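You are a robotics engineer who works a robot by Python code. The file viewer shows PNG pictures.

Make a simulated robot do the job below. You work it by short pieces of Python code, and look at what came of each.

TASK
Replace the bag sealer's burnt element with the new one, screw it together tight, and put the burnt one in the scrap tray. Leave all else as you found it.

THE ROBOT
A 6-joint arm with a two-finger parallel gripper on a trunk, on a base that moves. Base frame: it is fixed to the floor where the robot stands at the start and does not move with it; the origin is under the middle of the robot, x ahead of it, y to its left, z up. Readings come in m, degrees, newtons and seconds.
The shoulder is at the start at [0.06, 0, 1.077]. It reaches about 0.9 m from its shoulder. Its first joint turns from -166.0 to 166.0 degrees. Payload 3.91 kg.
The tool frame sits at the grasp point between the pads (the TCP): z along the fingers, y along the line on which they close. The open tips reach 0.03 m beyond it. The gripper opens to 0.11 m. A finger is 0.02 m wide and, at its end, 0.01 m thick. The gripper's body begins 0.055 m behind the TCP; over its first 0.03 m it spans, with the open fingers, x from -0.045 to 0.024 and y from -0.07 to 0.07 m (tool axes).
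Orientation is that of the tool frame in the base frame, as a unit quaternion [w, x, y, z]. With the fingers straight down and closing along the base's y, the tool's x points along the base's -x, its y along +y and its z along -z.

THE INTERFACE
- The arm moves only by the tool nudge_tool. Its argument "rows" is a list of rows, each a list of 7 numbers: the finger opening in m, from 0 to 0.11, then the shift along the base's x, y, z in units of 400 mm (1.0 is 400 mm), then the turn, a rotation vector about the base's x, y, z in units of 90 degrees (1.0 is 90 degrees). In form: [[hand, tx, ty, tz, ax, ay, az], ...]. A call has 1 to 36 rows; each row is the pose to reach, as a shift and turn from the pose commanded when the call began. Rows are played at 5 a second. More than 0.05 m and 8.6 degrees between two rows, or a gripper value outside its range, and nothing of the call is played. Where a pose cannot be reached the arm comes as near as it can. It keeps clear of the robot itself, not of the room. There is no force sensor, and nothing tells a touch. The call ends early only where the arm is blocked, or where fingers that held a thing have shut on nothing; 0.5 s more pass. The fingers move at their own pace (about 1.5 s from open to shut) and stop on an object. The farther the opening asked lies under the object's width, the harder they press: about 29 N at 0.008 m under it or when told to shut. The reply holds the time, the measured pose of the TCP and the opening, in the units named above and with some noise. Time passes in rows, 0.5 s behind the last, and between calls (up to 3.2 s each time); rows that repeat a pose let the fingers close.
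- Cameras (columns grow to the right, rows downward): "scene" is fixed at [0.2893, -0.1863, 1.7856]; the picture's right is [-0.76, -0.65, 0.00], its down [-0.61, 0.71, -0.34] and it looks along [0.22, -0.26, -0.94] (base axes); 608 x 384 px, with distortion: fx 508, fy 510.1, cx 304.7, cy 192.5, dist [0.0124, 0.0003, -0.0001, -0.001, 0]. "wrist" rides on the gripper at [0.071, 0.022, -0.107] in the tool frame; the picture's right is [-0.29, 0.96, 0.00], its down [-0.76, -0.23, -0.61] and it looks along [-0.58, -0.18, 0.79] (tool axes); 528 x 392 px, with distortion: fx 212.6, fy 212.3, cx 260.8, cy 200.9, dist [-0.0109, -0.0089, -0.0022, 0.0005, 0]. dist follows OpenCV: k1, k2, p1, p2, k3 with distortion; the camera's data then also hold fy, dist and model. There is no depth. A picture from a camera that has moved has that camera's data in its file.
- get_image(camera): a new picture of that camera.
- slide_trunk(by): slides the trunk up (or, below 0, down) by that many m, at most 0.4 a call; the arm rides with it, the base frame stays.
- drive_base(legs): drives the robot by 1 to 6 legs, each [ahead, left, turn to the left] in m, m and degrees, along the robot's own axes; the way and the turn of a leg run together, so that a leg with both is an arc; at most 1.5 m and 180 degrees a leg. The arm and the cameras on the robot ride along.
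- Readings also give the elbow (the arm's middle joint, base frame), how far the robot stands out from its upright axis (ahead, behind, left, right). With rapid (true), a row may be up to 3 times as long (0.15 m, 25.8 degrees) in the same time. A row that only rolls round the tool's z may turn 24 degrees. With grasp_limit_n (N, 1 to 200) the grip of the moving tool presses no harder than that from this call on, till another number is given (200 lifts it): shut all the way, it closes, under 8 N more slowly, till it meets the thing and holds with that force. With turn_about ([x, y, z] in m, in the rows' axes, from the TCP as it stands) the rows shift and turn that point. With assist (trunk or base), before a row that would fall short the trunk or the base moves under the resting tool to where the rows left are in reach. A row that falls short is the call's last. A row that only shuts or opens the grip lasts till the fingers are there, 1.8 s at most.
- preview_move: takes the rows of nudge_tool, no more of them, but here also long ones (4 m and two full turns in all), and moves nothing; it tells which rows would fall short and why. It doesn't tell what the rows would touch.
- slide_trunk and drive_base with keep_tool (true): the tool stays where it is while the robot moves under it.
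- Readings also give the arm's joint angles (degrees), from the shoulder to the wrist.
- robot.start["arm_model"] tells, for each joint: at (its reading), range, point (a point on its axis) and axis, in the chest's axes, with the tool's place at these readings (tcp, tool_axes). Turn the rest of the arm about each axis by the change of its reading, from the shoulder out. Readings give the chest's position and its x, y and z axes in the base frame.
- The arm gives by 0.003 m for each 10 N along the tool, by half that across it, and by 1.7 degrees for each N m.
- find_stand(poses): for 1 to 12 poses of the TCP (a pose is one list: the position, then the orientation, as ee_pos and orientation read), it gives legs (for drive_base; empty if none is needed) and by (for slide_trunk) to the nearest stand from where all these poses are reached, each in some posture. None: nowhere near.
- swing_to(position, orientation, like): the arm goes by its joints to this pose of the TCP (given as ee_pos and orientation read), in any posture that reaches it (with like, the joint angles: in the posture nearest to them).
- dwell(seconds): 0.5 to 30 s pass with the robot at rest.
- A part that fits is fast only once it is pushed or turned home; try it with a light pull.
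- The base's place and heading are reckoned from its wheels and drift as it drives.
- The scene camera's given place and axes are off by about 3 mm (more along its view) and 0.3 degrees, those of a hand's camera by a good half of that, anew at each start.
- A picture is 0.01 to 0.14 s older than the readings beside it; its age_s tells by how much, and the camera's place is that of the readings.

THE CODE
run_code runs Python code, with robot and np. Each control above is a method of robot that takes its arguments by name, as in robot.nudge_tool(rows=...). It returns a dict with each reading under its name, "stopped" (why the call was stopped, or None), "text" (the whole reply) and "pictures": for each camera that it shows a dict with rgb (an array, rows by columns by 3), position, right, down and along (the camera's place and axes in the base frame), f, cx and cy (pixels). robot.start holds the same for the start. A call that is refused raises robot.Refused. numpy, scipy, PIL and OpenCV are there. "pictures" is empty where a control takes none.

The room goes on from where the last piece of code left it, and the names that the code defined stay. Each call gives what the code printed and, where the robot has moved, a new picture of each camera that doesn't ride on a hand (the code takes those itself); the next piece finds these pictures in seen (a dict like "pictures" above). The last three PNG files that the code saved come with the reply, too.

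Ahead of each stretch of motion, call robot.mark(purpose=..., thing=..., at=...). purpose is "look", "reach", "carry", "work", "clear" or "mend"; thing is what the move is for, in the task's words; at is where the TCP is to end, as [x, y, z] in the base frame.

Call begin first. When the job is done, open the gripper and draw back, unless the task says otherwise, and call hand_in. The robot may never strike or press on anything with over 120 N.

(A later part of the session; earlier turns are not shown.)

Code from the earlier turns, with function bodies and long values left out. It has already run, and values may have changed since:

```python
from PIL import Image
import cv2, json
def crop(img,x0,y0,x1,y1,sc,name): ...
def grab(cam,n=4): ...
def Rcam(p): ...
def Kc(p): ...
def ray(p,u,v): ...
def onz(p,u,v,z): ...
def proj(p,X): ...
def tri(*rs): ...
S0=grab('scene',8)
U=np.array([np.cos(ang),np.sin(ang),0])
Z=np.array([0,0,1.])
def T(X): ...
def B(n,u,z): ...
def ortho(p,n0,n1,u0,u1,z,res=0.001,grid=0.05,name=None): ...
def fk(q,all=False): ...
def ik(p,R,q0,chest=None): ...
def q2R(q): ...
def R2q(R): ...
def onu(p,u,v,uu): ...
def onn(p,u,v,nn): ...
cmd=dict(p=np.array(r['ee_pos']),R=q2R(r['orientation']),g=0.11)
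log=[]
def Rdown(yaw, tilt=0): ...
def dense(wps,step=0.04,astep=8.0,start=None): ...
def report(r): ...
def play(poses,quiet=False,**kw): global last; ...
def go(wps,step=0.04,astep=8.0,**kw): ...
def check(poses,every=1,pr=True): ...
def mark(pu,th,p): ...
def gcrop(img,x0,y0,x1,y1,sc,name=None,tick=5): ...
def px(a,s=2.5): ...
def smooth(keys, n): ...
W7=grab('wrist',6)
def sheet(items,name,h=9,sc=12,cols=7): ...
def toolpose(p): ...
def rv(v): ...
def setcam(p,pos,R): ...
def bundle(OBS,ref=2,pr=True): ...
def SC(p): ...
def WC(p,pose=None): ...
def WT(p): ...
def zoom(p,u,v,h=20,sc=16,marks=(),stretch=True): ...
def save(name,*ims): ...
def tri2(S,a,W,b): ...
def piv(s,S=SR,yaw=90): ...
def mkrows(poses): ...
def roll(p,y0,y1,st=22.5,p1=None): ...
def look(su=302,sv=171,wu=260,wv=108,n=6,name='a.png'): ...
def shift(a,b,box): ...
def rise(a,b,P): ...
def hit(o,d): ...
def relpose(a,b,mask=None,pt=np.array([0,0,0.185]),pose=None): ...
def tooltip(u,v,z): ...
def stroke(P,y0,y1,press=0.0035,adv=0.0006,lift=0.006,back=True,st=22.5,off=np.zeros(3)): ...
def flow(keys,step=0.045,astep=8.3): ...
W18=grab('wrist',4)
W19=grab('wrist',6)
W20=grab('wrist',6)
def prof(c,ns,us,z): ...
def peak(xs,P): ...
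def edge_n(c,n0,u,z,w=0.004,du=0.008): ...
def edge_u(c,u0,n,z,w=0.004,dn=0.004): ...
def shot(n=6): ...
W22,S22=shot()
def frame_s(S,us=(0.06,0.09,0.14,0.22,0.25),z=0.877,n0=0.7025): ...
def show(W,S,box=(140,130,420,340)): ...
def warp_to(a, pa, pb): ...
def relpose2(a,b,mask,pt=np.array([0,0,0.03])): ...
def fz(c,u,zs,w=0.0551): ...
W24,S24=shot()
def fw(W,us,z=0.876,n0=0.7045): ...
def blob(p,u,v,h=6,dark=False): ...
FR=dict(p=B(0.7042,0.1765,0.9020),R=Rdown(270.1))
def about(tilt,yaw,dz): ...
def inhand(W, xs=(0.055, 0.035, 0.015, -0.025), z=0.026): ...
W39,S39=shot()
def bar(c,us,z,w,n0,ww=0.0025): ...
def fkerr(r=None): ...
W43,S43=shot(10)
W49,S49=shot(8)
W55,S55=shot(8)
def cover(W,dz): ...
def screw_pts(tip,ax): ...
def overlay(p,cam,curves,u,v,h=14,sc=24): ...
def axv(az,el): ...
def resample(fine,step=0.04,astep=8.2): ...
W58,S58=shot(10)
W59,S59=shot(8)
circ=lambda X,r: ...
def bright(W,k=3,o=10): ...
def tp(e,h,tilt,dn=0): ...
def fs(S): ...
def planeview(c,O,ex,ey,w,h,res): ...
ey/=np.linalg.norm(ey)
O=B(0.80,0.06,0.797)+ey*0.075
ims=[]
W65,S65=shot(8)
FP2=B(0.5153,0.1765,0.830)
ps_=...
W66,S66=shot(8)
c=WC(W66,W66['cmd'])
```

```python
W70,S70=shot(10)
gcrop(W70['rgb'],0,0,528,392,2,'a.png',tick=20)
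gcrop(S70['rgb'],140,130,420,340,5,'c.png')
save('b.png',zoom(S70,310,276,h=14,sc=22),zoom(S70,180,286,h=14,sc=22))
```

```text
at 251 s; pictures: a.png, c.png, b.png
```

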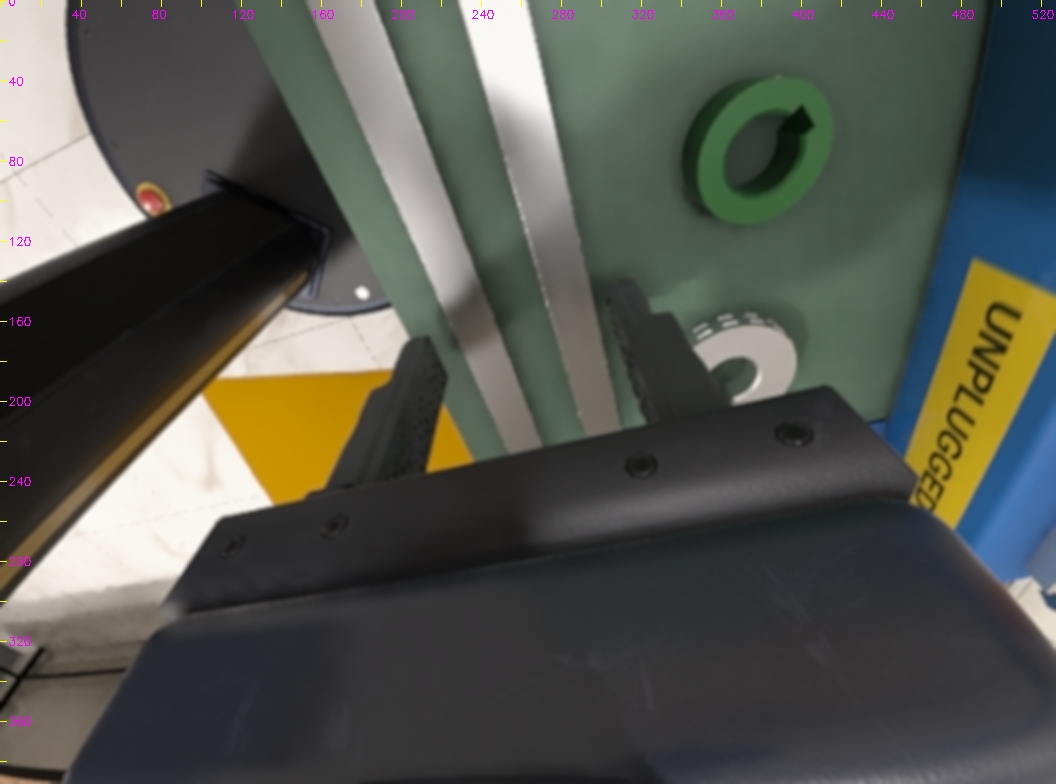

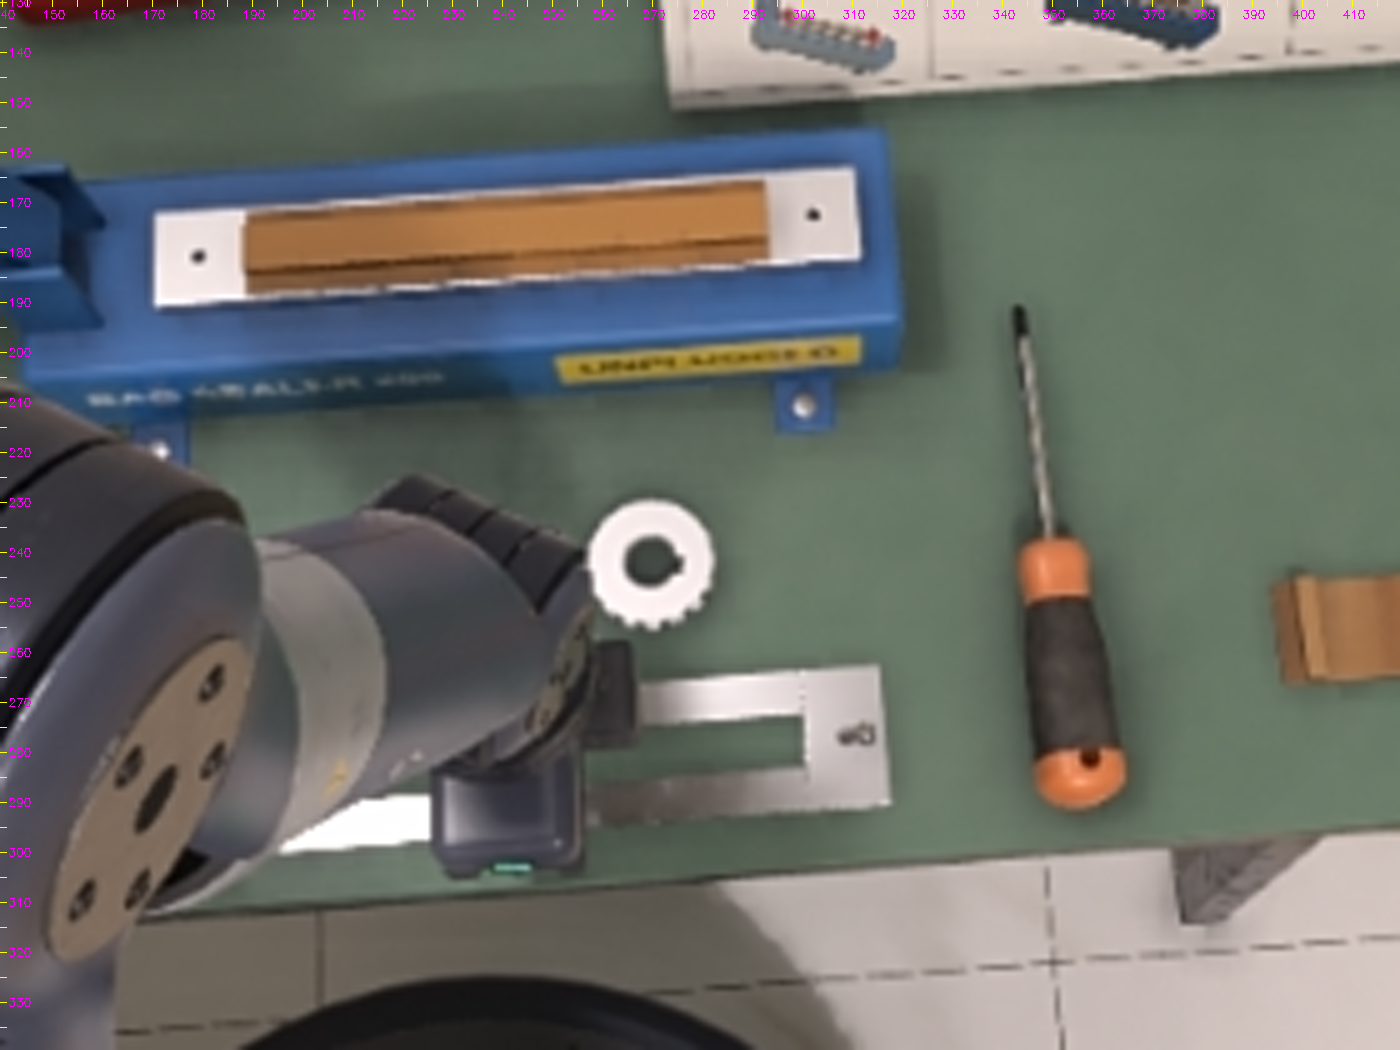

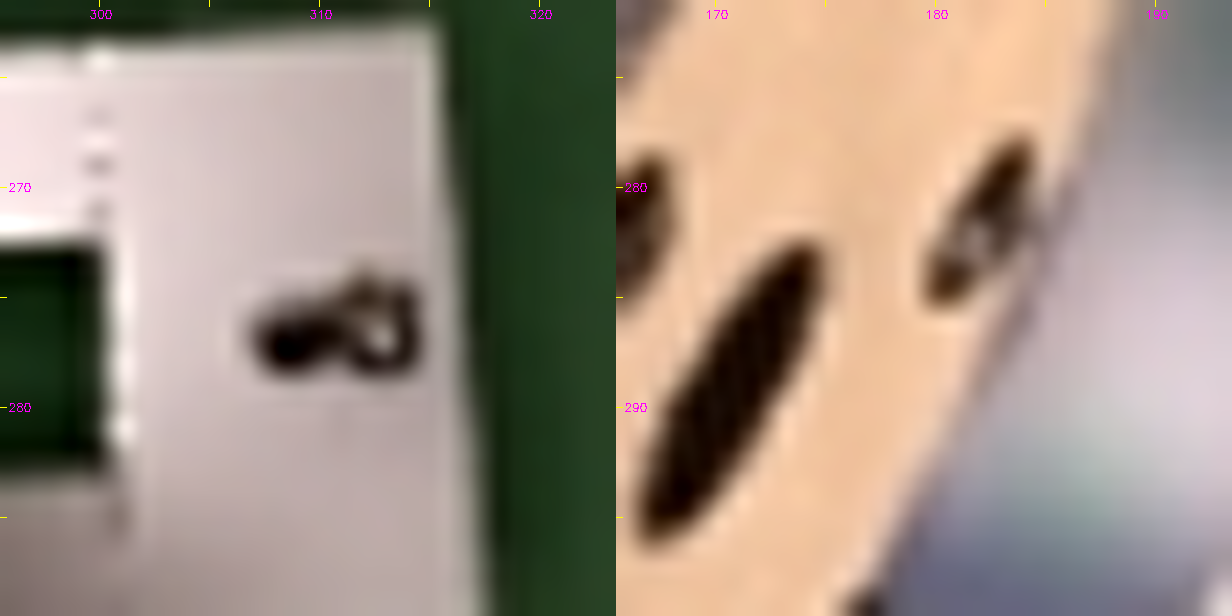

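```python
print(FP2 if not isinstance(FP2,np.ndarray) else T(FP2))
for c,r in log[-14:]: print(np.round(T(c['p']),4),np.round(T(c['R'][:,2]),3),np.round(T(c['R'][:,0]),3),c['g'],{k:r[k] for k in r if 'open' in k or 'grip' in k})
```

```text
[0.5153 0.1765 0.83  ]
[0.578  0.388  0.8315] [ 0.  0. -1.] [-0.003 -1.     0.   ] 0.0 {'gripper_width': 0.018}
[0.7038 0.154  0.913 ] [ 0.  0. -1.] [-0.003 -1.     0.   ] 0.0 {'gripper_width': 0.018}
[0.7038 0.1561 0.902 ] [ 0.  0. -1.] [-0.003 -1.     0.   ] 0.0 {'gripper_width': 0.018}
[0.7038 0.1561 0.9045] [ 0.  0. -1.] [-0.003 -1.     0.   ] 0.029 {'gripper_width': 0.0286}
[0.505 0.04  0.86 ] [ 0.089  0.243 -0.966] [-0.33  -0.908 -0.259] 0.03 {'gripper_width': 0.0291}
[0.487  0.0669 0.8375] [ 0.849 -0.243 -0.469] [ 0.451 -0.129  0.883] 0.02 {'gripper_width': 0.0201}
[0.487  0.0669 0.825 ] [ 0.849 -0.243 -0.469] [ 0.451 -0.129  0.883] 0.0 {'gripper_width': 0.0083}
[0.5156 0.0689 0.842 ] [ 0.    -0.156 -0.988] [-0.     0.988 -0.156] 0.0 {'gripper_width': 0.0082}
[0.5156 0.0684 0.8342] [ 0.    -0.156 -0.988] [-0.     0.988 -0.156] 0.0 {'gripper_width': 0.0082}
[0.5159 0.0693 0.8342] [ 0.    -0.156 -0.988] [-0.     0.988 -0.156] 0.0 {'gripper_width': 0.0083}
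[0.5157 0.0546 0.8381] [-0.     0.242 -0.97 ] [0.    0.97  0.242] 0.0 {'gripper_width': 0.0083}
[0.5157 0.0682 0.8346] [ 0.    -0.156 -0.988] [-0.     0.988 -0.156] 0.0 {'gripper_width': 0.0083}
[0.5153 0.0699 0.8365] [ 0.    -0.156 -0.988] [-0.     0.988 -0.156] 0.016 {'gripper_width': 0.0161}
[0.5153 0.1765 0.842 ] [ 0. -0. -1.] [ 0.  1. -0.] 0.06400000000000002 {'gripper_width': 0.0626}
at 251 s; pictures: none, as the robot has not moved
```

```python
c=WC(W70,W70['cmd'])
print('outer',bar(c,(0.23,0.215,0.2,0.18,0.16,0.14),0.802,0.0545,0.5162))
print('inner',bar(c,(0.23,0.215,0.2,0.18,0.16,0.14),0.802,0.0225,0.5162))
print('scene',bar(SC(S70),(0.05,0.07,0.09,0.11,0.13),0.802,0.0545,0.5148,0.004), edge_u(SC(S70),0.044,0.53,0.802,dn=.006), edge_u(SC(S70),0.044,0.50,0.802,dn=.006))
print(T(onz(SC(S70),308.5,277,0.802)),T(onz(SC(S70),312.4,276.3,0.807)))
print(fkerr())
for k in ('W22','W24','W32'):
    W=globals()[k]; print(k,np.round(T(W['cmd'][0]),4),np.round(T(W['cmd'][1][:,0]),4))
print(T(FR['p']),T(FR['R'][:,0]))
print(fw(W22,(0.23,0.215,0.2,0.18,0.16,0.14)))
save('a.png',gcrop(W22['rgb'],0,0,528,392,2,tick=20))
save('b.png',gcrop(W24['rgb'],0,0,528,392,2,tick=20))
```

```text
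outer [(0.0543, 0.5164), (0.0542, 0.5164), (0.0542, 0.5165), (0.0544, 0.5166), (0.0543, 0.5168), (0.0543, 0.5168)]
inner [(0.0206, 0.5164), (0.0205, 0.5163), (0.0204, 0.5164), (0.0201, 0.5165), (0.0205, 0.5167), (0.0207, 0.5168)]
scene [(0.0545, 0.514), (0.0543, 0.5141), (0.0537, 0.5142), (0.0533, 0.5144), (0.0539, 0.5141)] 0.0449 0.0444
[0.514  0.0601 0.802 ] [0.5139 0.0526 0.807 ]
(array([-0.3,  0.2,  1.3]), array([-0.29, -0.21, -0.09]), [-0.517, 0.073])
W22 [0.7037 0.176  0.903 ] [0.0017 1.     0.    ]
W24 [0.7037 0.176  0.904 ] [0.0017 1.     0.    ]
W32 [0.7042 0.1765 0.902 ] [ 0.0017 -1.      0.    ]
[0.7042 0.1765 0.902 ] [ 0.0017 -1.      0.    ]
[(0.055, 0.7041), (0.0551, 0.7041), (0.0552, 0.704), (0.0549, 0.7037), (0.0553, 0.704), (0.0554, 0.7039)]
at 251 s; pictures: a.png, b.png
```

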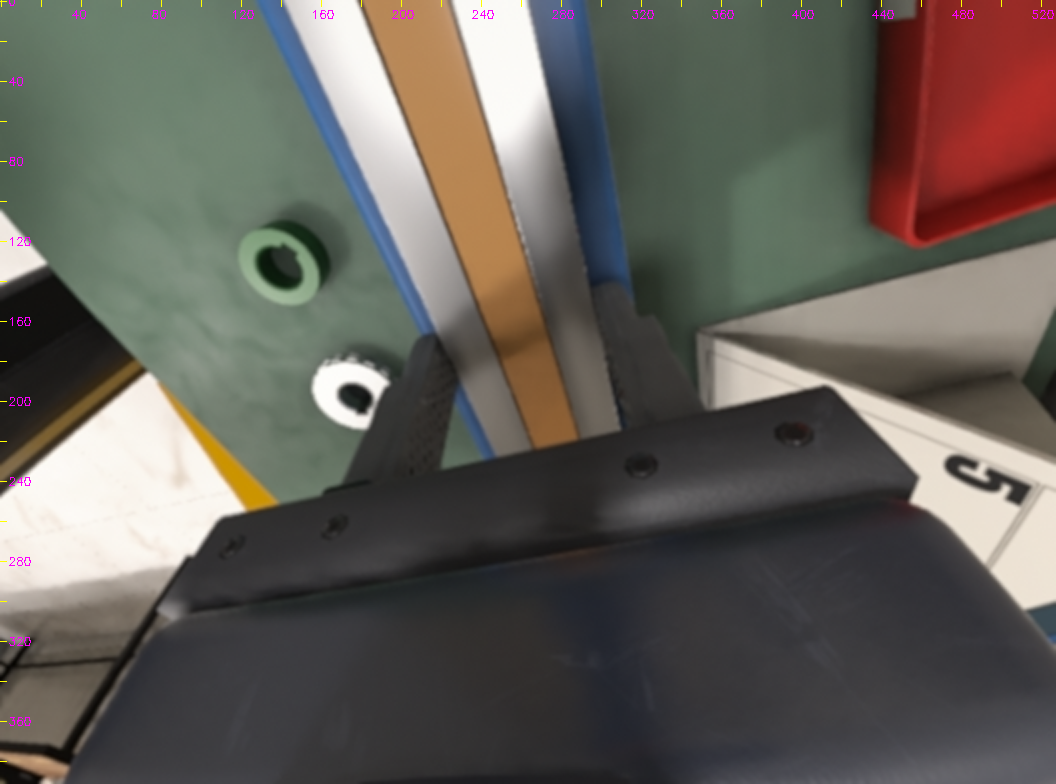

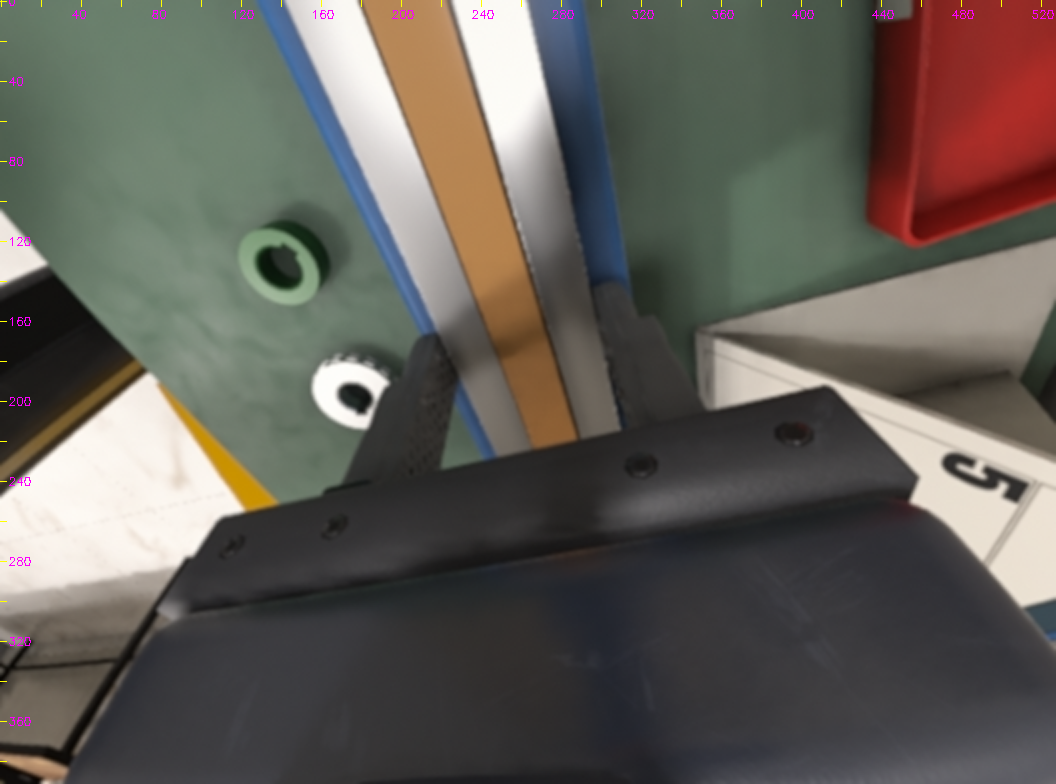

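```python
FP2=B(0.5159,0.1787,0.8302); RF=Rdown(90.25,0)
mark('reach','clamp frame',FP2)
r=play([(FP2+0.005*Z,RF,0.061),(FP2,RF,0.060),(FP2,RF,0.0)],grasp_limit_n=6)
print(fkerr())
W71,S71=shot(8)
c=WC(W71,W71['cmd'])
print('outer',bar(c,(0.23,0.215,0.2,0.18,0.16,0.14),0.802,0.0545,0.5162))
print('inner',bar(c,(0.23,0.215,0.2,0.18,0.16,0.14),0.802,0.0215,0.5162))
show(W71,S71)
```

```text
t 253.4 cmd [0.5159 0.1787 0.8302] err mm [-0.6  0.6  0.9] deg [-0.15 -0.06  0.22] g 0.0537 q [74.3, 43.1, 0.0, 117.9, -0.2, 19.0, 60.7] stop None
(array([0. , 0.3, 0.8]), array([-0.08,  0.01,  0.08]), [-0.517, 0.073])
outer [(0.0542, 0.5162), (0.0542, 0.5162), (0.054, 0.5162), (0.0539, 0.5163), (0.0543, 0.5164), (0.0544, 0.5166)]
inner [(0.0205, 0.5161), (0.0205, 0.5161), (0.0204, 0.5161), (0.0202, 0.5163), (0.0205, 0.5163), (0.0205, 0.5164)]
at 253 s; pictures: scene, a.png, c.png
```

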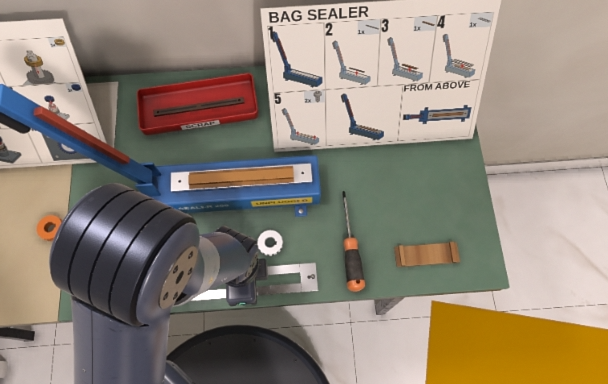

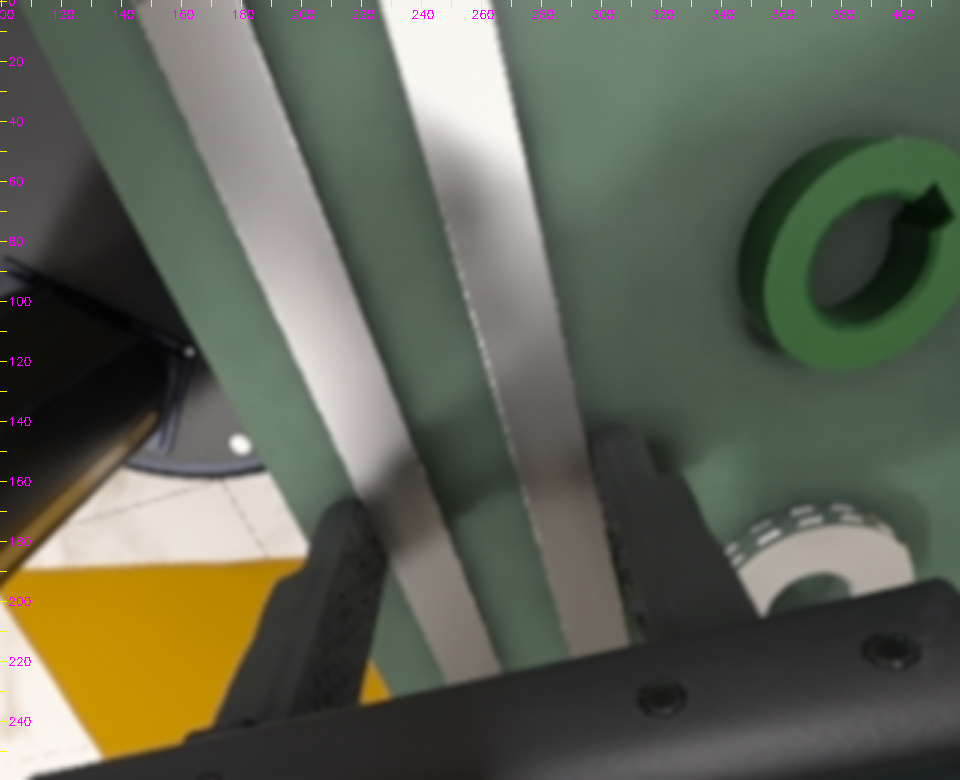

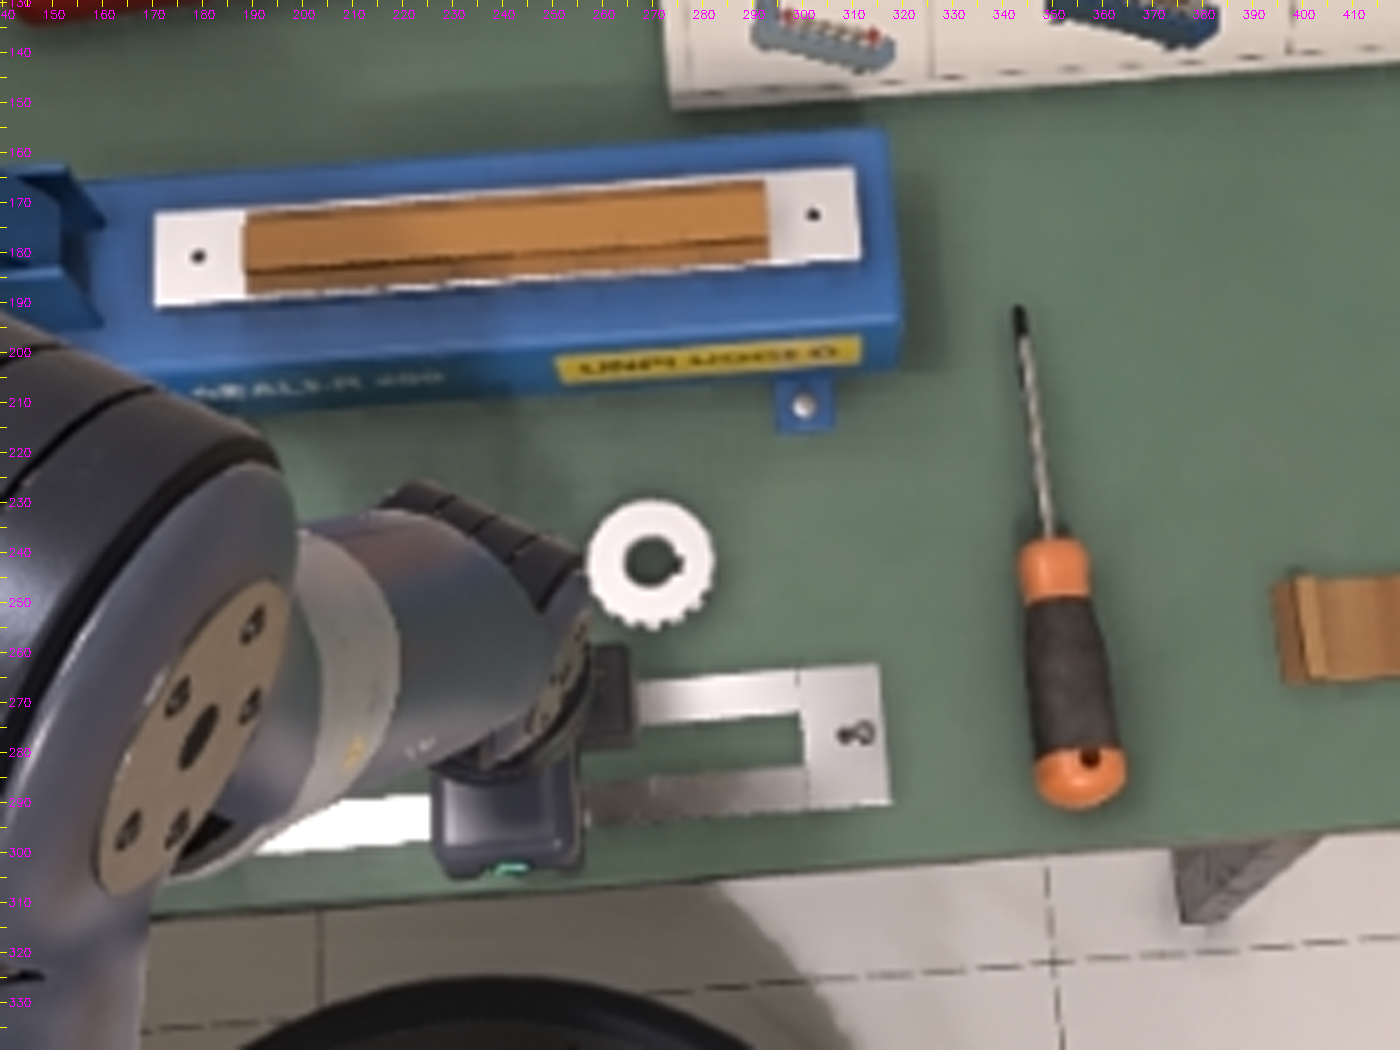

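```python
FS=B(0.7037,0.1762,0.904)
mark('carry','clamp frame',FS)
r=play([(FP2,RF,0.0)]+[(FP2+h*Z,RF,0.0) for h in (0.0005,0.002,0.005,0.010,0.017,0.024,0.028,0.03)],grasp_limit_n=18)
print(fkerr())
W72,S72=shot(8)
c=WC(W72,W71['cmd'])
print('outer',bar(c,(0.23,0.215,0.2,0.18,0.16,0.14),0.802,0.0545,0.5162))
print('inner',bar(c,(0.23,0.215,0.2,0.18,0.16,0.14),0.802,0.0215,0.5162))
show(W72,S72)
```

```text
t 255.4 cmd [0.5159 0.1787 0.8602] err mm [-0.6  1.3 -0. ] deg [0.   0.   0.22] g 0.0536 q [74.2, 37.4, 0.0, 118.3, -0.1, 24.2, 60.7] stop None
(array([0.9, 0.5, 0.8]), array([-0.11, -0.08,  0.08]), [-0.517, 0.073])
outer [(0.0541, 0.5161), (0.0541, 0.5161), (0.0539, 0.5161), (0.0541, 0.5163), (0.055, 0.5168), (0.056, 0.5174)]
inner [(0.0204, 0.5161), (0.0204, 0.5161), (0.0206, 0.516), (0.0203, 0.5162), (0.0204, 0.5163), (0.0204, 0.5164)]
at 255 s; pictures: scene, a.png, c.png
```

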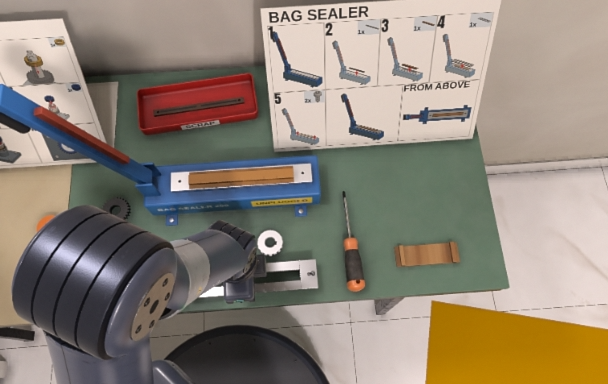

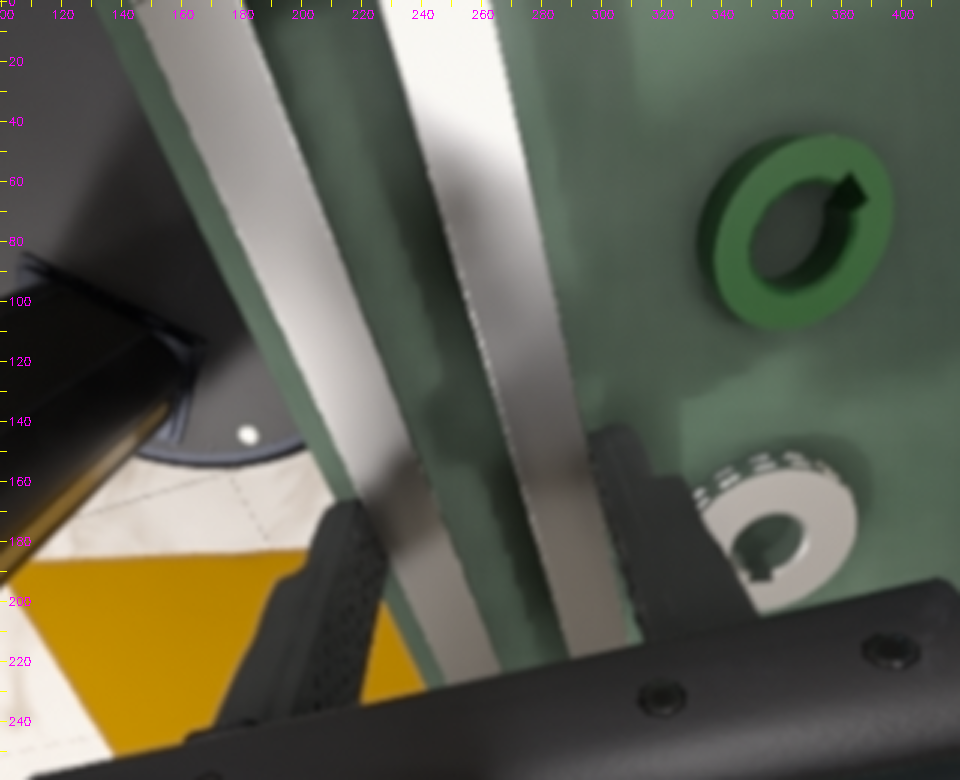

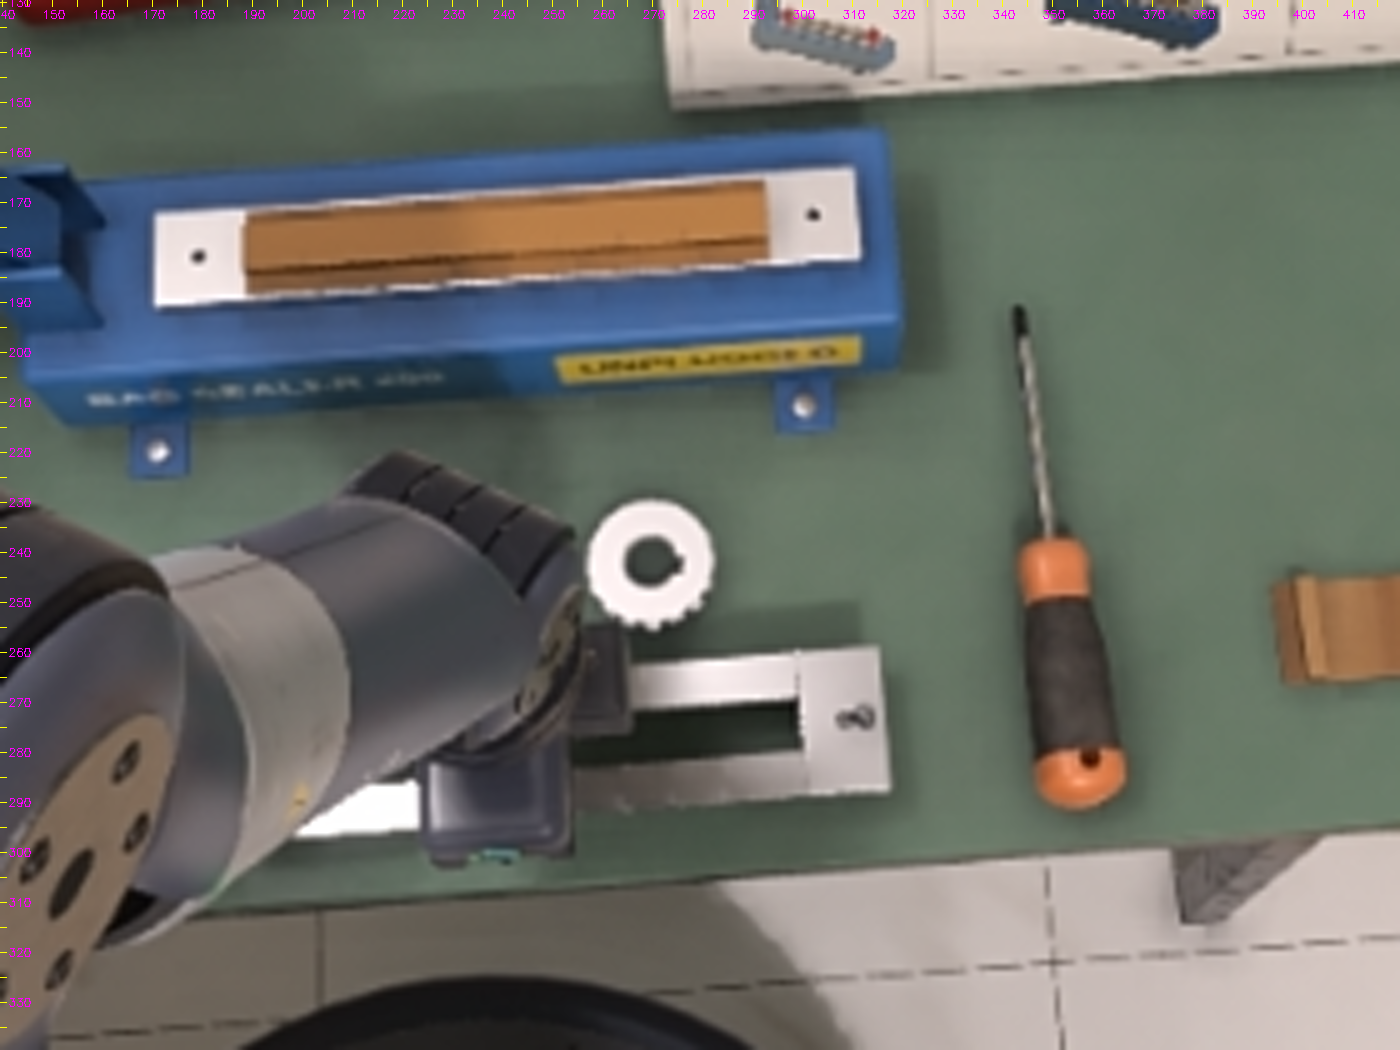

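```python
def bez(P,n,y0,y1,g=0.0,t0=0,t1=0):
    out=[]
    for i in range(1,n+1):
        s=i/n; s=s*s*(3-2*s); Q=[np.array(p) for p in P]
        while len(Q)>1: Q=[a+(b-a)*s for a,b in zip(Q[:-1],Q[1:])]
        out.append((Q[0],Rdown(y0+(y1-y0)*s,t0+(t1-t0)*s),g))
    return out
ps=bez([cmd['p'],B(0.53,0.178,0.92),B(0.63,0.1765,0.94),B(0.7037,0.1762,0.922)],18,90.25,89.9)
print([tuple(np.round(T(p[0])[[0,2]],3)) for p in ps])
r=play(ps); print(fkerr())
W73,S73=shot(10)
show(W73,S73)
```

```text
[(np.float64(0.516), np.float64(0.862)), (np.float64(0.518), np.float64(0.866)), (np.float64(0.52), np.float64(0.873)), (np.float64(0.525), np.float64(0.881)), (np.float64(0.532), np.float64(0.89)), (np.float64(0.542), np.float64(0.899)), (np.float64(0.555), np.float64(0.907)), (np.float64(0.57), np.float64(0.914)), (np.float64(0.587), np.float64(0.92)), (np.float64(0.606), np.float64(0.925)), (np.float64(0.625), np.float64(0.927)), (np.float64(0.643), np.float64(0.928)), (np.float64(0.66), np.float64(0.928)), (np.float64(0.675), np.float64(0.927)), (np.float64(0.687), np.float64(0.925)), (np.float64(0.696), np.float64(0.924)), (np.float64(0.702), np.float64(0.922)), (np.float64(0.704), np.float64(0.922))]
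t 260.1 cmd [0.7037 0.1762 0.922 ] err mm [-0.8  1.7  0.6] deg [-0.13 -0.32  0.06] g 0.0536 q [63.6, 44.4, 0.0, 83.5, 0.0, 51.8, 71.6] stop None
(array([-0.3,  0.7,  1.3]), array([-0.11, -0.3 ,  0.04]), [-0.517, 0.073])
at 260 s; pictures: scene, a.png, c.png
```

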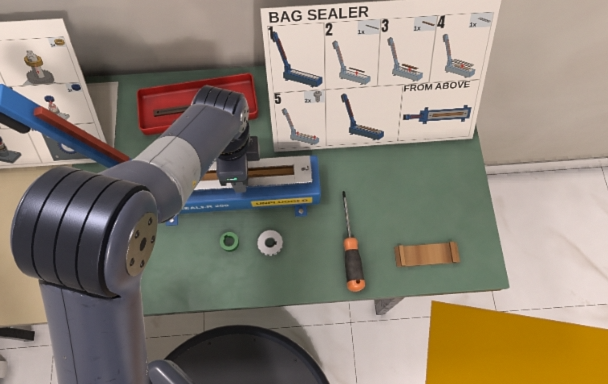

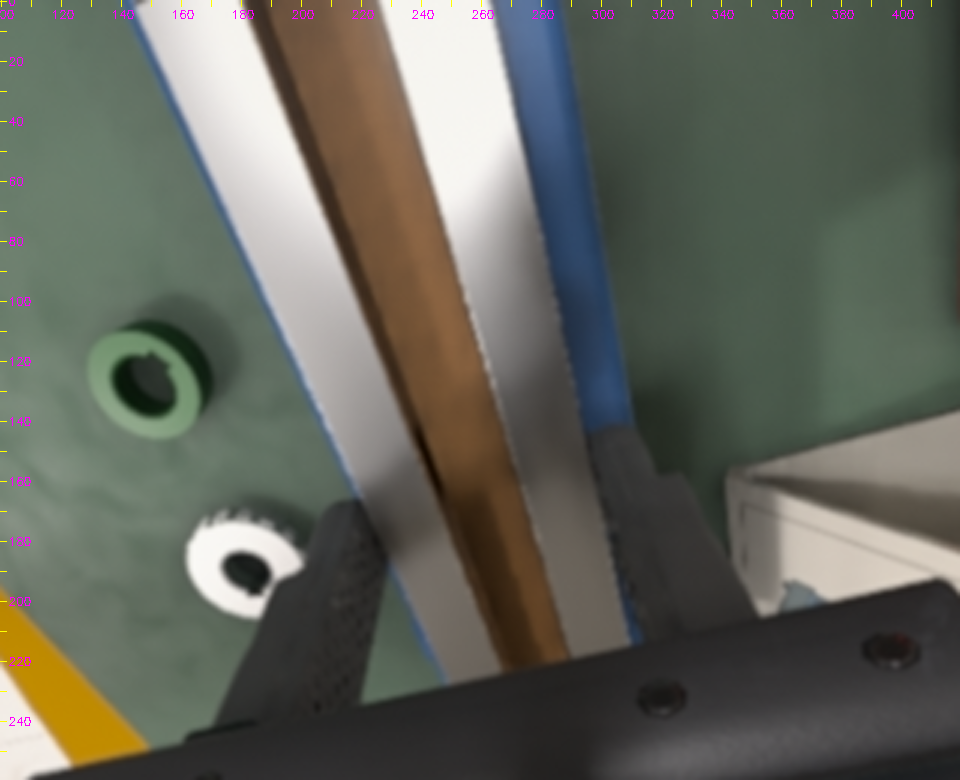

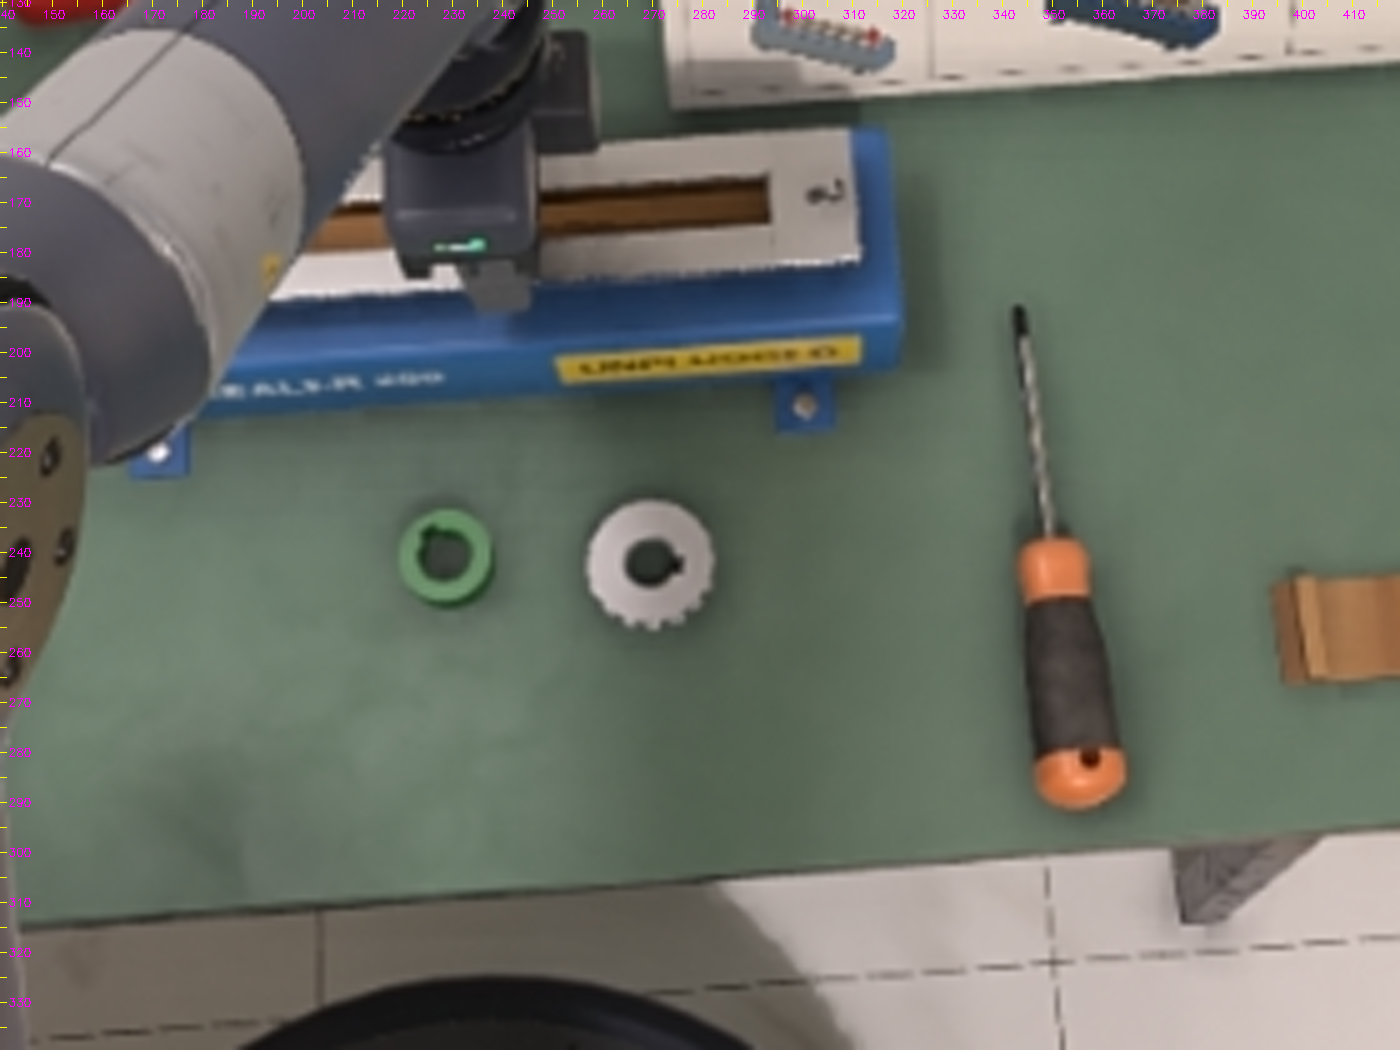

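```python
def fs2(S,z):
    c=SC(S)
    return 'back',[edge_n(c,0.7297,u,z,w=.004) for u in (0.05,0.065,0.08,0.095)],'winB',[edge_n(c,0.7128,u,z,w=.003) for u in (0.09,0.11,0.13,0.15,0.235)],'winF',[edge_n(c,0.6922,u,z,w=.003) for u in (0.09,0.11,0.13,0.15,0.235)],'end',edge_u(c,0.042,0.685,z,dn=.007),edge_u(c,0.042,0.72,z,dn=.006),'winEnd',edge_u(c,0.0755,0.7025,z,dn=.005)
print(fs2(S0,0.876)); print(fs2(S22,0.876)); print(fs2(S73,0.8945))
print('mat', edge_u(SC(S71),0.044,0.53,0.802,dn=.006), edge_u(SC(S71),0.044,0.50,0.802,dn=.006),edge_u(SC(S71),0.078,0.514,0.802,dn=.005))
M5=np.zeros((392,528),np.uint8)
cv2.fillPoly(M5,[np.array([[8,8],[125,8],[200,160],[185,190],[170,235],[120,225],[8,100]]),np.array([[300,8],[520,8],[520,300],[480,300],[465,225],[420,185],[350,195],[330,150]])],255)
for Wr in (W22,W24): print(relpose2(Wr,W73,M5))
c=WC(W73,W71['cmd'])
print('inner',bar(c,(0.23,0.215,0.2,0.18,0.16,0.14),0.802,0.0215,0.5162))
for Wr in (W22,W24):
    c=WC(Wr,Wr['cmd']); print('ref inner',bar(c,(0.23,0.215,0.2,0.18,0.16,0.14),0.877,0.0205,0.704)); print('ref outer',bar(c,(0.23,0.215,0.2,0.18,0.16,0.14),0.877,0.0545,0.704))
c=WC(W73,W73['cmd']); print('now outer',bar(c,(0.23,0.215,0.2,0.18,0.16,0.14),0.8938,0.0545,0.704))
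print('bodyB',[edge_n(c,0.742,u,0.857,w=.004) for u in (0.24,0.22,0.2,0.18)])
c=WC(W24,W24['cmd']); print('bodyB ref',[edge_n(c,0.742,u,0.857,w=.004) for u in (0.24,0.22,0.2,0.18)])
save('b.png',zoom(S73,303,168,h=16,sc=18),zoom(S0,303,168,h=16,sc=18))
```

```text
('back', [0.7298, 0.7297, 0.73, 0.7303], 'winB', [0.7137, 0.7138, 0.714, 0.714, 0.7142], 'winF', [0.6927, 0.6924, 0.6922, 0.6923, 0.6925], 'end', 0.0416, 0.0417, 'winEnd', 0.0742)
('back', [0.729, 0.729, 0.7295, 0.7295], 'winB', [0.7135, 0.7137, 0.7141, 0.7141, 0.7127], 'winF', [0.6916, 0.6914, 0.6917, 0.6946, 0.6921], 'end', 0.0416, 0.0415, 'winEnd', 0.0741)
('back', [0.7284, 0.7288, 0.7289, 0.7291], 'winB', [0.7116, 0.7115, 0.7113, 0.7114, 0.7117], 'winF', [0.6913, 0.6914, 0.6914, 0.6916, 0.6917], 'end', 0.0424, 0.0427, 'winEnd', 0.0745)
mat 0.0451 0.0448 0.0759
(array([0.97, 0.76, 1.67]), array([ 0.22, -0.43, -0.12]), 33, 0.196)
(array([0.83, 0.86, 1.89]), array([ 0.13, -0.25, -0.11]), 31, 0.169)
inner [(0.0205, 0.5162), (0.0203, 0.5162), (0.02, 0.5164), (0.0198, 0.5166), (0.0202, 0.5166), (0.0203, 0.5167)]
ref inner [(0.021, 0.7042), (0.0209, 0.7041), (0.0205, 0.7036), (0.0186, 0.7042), (0.0203, 0.7034), (0.0202, 0.7032)]
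ref outer [(0.0546, 0.7043), (0.0547, 0.7043), (0.0548, 0.7042), (0.0544, 0.7039), (0.0548, 0.7041), (0.055, 0.7041)]
ref inner [(0.0211, 0.7041), (0.0211, 0.7039), (0.02, 0.7031), (0.0192, 0.7035), (0.0198, 0.7032), (0.0192, 0.7033)]
ref outer [(0.0547, 0.7043), (0.0547, 0.7042), (0.055, 0.7042), (0.0547, 0.7038), (0.0549, 0.7041), (0.0551, 0.7041)]
now outer [(0.0544, 0.7043), (0.0545, 0.7043), (0.0547, 0.7043), (0.0542, 0.704), (0.0547, 0.7042), (0.0546, 0.7042)]
bodyB [0.7437, 0.7446, 0.7455, 0.7453]
bodyB ref [0.7457, 0.7456, 0.7457, 0.7427]
at 260 s; pictures: b.png
```

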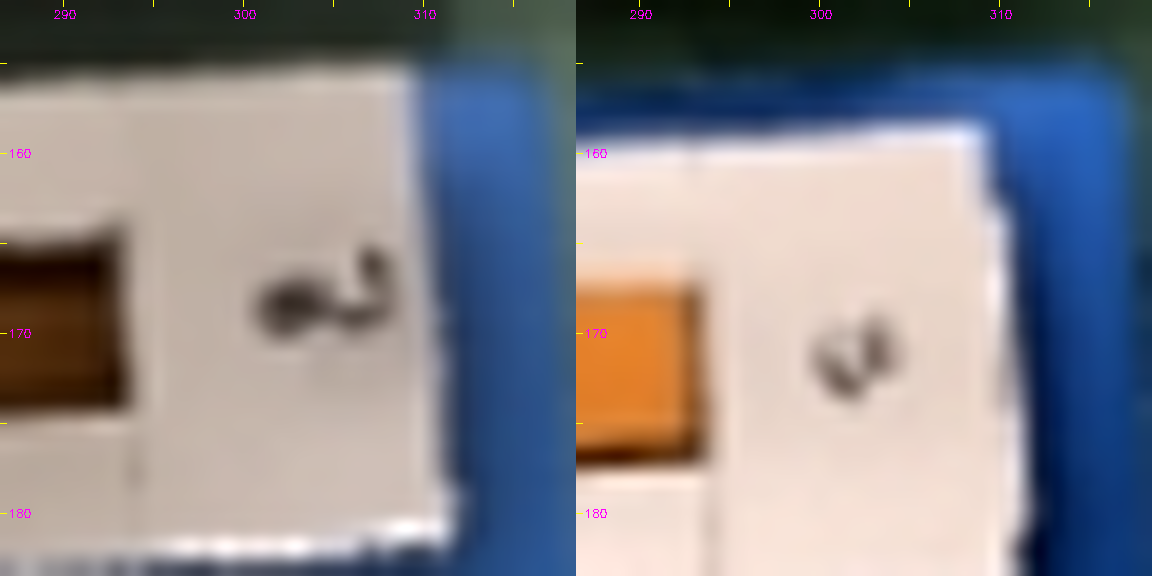

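```python
R90=Rdown(89.95,0)
r=play([(B(0.7037,0.1758,0.919),R90,0.0),(B(0.7037,0.1755,0.915),R90,0.0),(B(0.7037,0.1755,0.9125),R90,0.0)]); print(fkerr())
W74,S74=shot(12)
print(fs2(S0,0.877)); print(fs2(S22,0.877)); print(fs2(S74,0.8845))
for Wr in (W22,W24): print(relpose2(Wr,W74,M5))
c=WC(W74,W74['cmd']); print('now outer',bar(c,(0.23,0.215,0.2,0.18,0.16,0.14),0.8842,0.0545,0.704))
show(W74,S74,(200,130,340,220))
```

```text
t 261.1 cmd [0.7037 0.1755 0.9125] err mm [ 1.   0.1 -0.1] deg [ 0.02 -0.26  0.01] g 0.0536 q [63.8, 45.6, 0.0, 83.5, 0.1, 50.6, 71.4] stop None
(array([ 0.2, -0.2,  0.7]), array([-0.04, -0.33, -0.07]), [-0.517, 0.073])
('back', [0.7293, 0.7292, 0.7296, 0.7299], 'winB', [0.7133, 0.7134, 0.7136, 0.7136, 0.7138], 'winF', [0.6923, 0.692, 0.6919, 0.6919, 0.6921], 'end', 0.0416, 0.0418, 'winEnd', 0.0742)
('back', [0.7285, 0.7286, 0.7291, 0.7291], 'winB', [0.7131, 0.7133, 0.7137, 0.7137, 0.7126], 'winF', [0.6912, 0.691, 0.6913, 0.6944, 0.6917], 'end', 0.0416, 0.0416, 'winEnd', 0.0741)
('back', [0.729, 0.7291, 0.7288, 0.7292], 'winB', [0.7121, 0.7122, 0.7125, 0.7127, 0.7127], 'winF', [0.6919, 0.6918, 0.6917, 0.6916, 0.6924], 'end', 0.0413, 0.041, 'winEnd', 0.0728)
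(array([1.06, 0.28, 0.45]), array([-0.01, -0.41, -0.12]), 34, 0.113)
(array([0.83, 0.36, 0.65]), array([-0.1 , -0.26, -0.1 ]), 33, 0.1)
now outer [(0.0544, 0.7043), (0.0545, 0.7043), (0.0545, 0.7043), (0.0543, 0.704), (0.0545, 0.7043), (0.0546, 0.7042)]
at 261 s; pictures: scene, a.png, c.png
```

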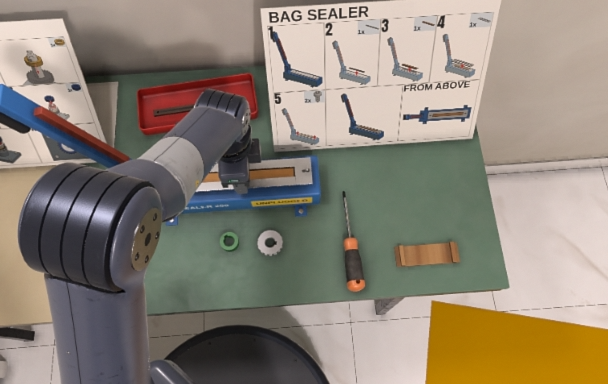

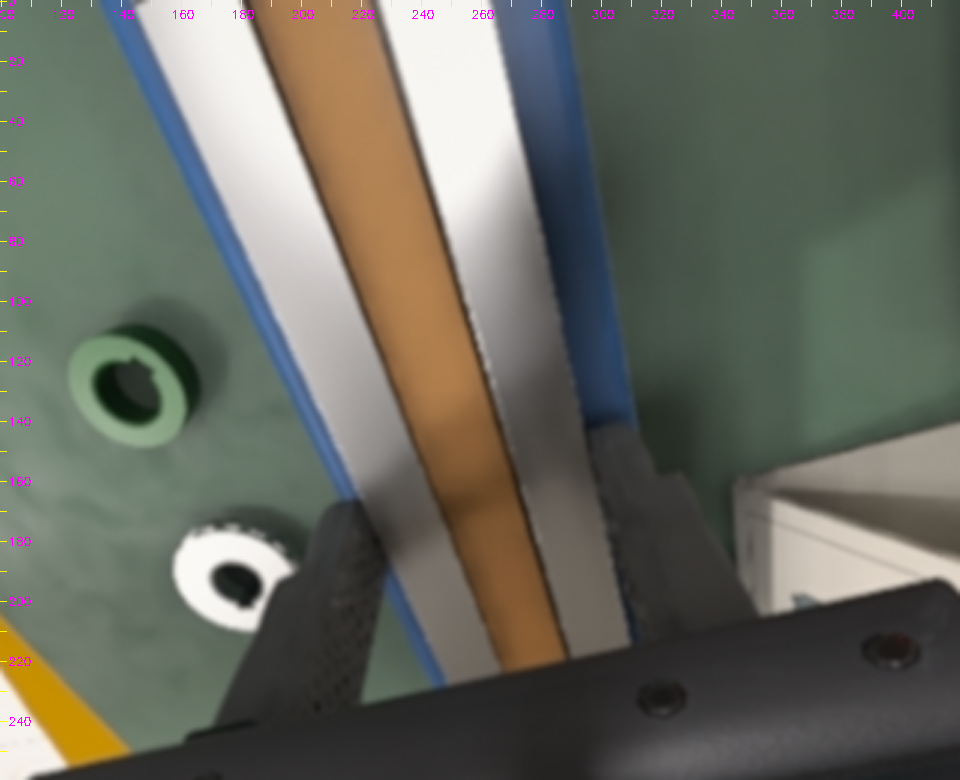

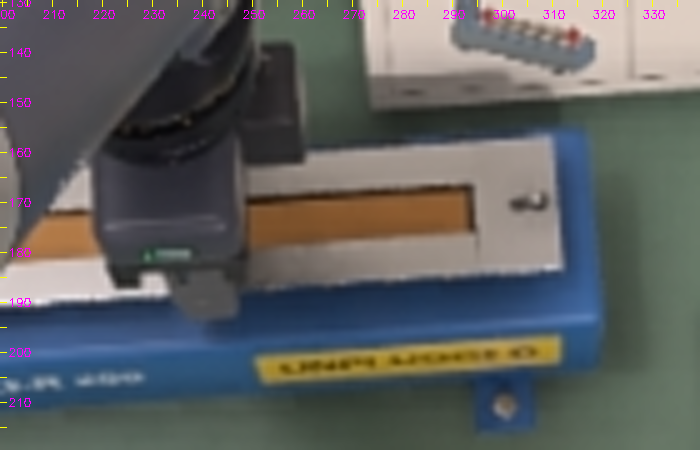

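```python
c=WC(W74,W74['cmd']); ns=np.arange(0.689,0.719,0.0001)
ims=[]
for W,z in ((W74,0.8842),(W24,0.877)):
    c=WC(W,W['cmd'])
    im=ortho(c,0.688,0.720,0.13,0.255,z,res=0.0001,grid=0); ims.append(im)
Image.fromarray(np.vstack(ims)).save('a.png')
c=WC(W74,W74['cmd'])
ns=np.arange(0.692,0.7165,0.0004)
for u in (0.24,0.22,0.2,0.16):
    p=prof(c,ns,np.linspace(u-.004,u+.004,21),0.8842).mean(1)
    p=p if p.ndim==1 else p[:,0]
    print(u,np.round(p[:12]).astype(int),np.round(p[-13:]).astype(int))
print(ns[:12],ns[-13:])
```

```text
0.24 [231 233 233 224 197 153 106  86 100 122 134 140] [169 167 161 144 114  88  94 137 191 230 245 248 248]
0.22 [180 181 179 169 147 117  92  90 108 127 137 143] [163 159 150 129 100  83  98 134 165 178 178 173 171]
0.2 [143 142 138 129 115  99  90  95 109 123 132 137] [145 141 131 113  91  76  81  99 115 120 115 108 103]
0.16 [120 120 118 113 104  93  84  82  85  91  96  99] [113 108  97  82  65  58  65  82  99 108 111 110 109]
[0.692  0.6924 0.6928 0.6932 0.6936 0.694  0.6944 0.6948 0.6952 0.6956
 0.696  0.6964] [0.7116 0.712  0.7124 0.7128 0.7132 0.7136 0.714  0.7144 0.7148 0.7152
 0.7156 0.716  0.7164]
at 261 s; pictures: a.png
```

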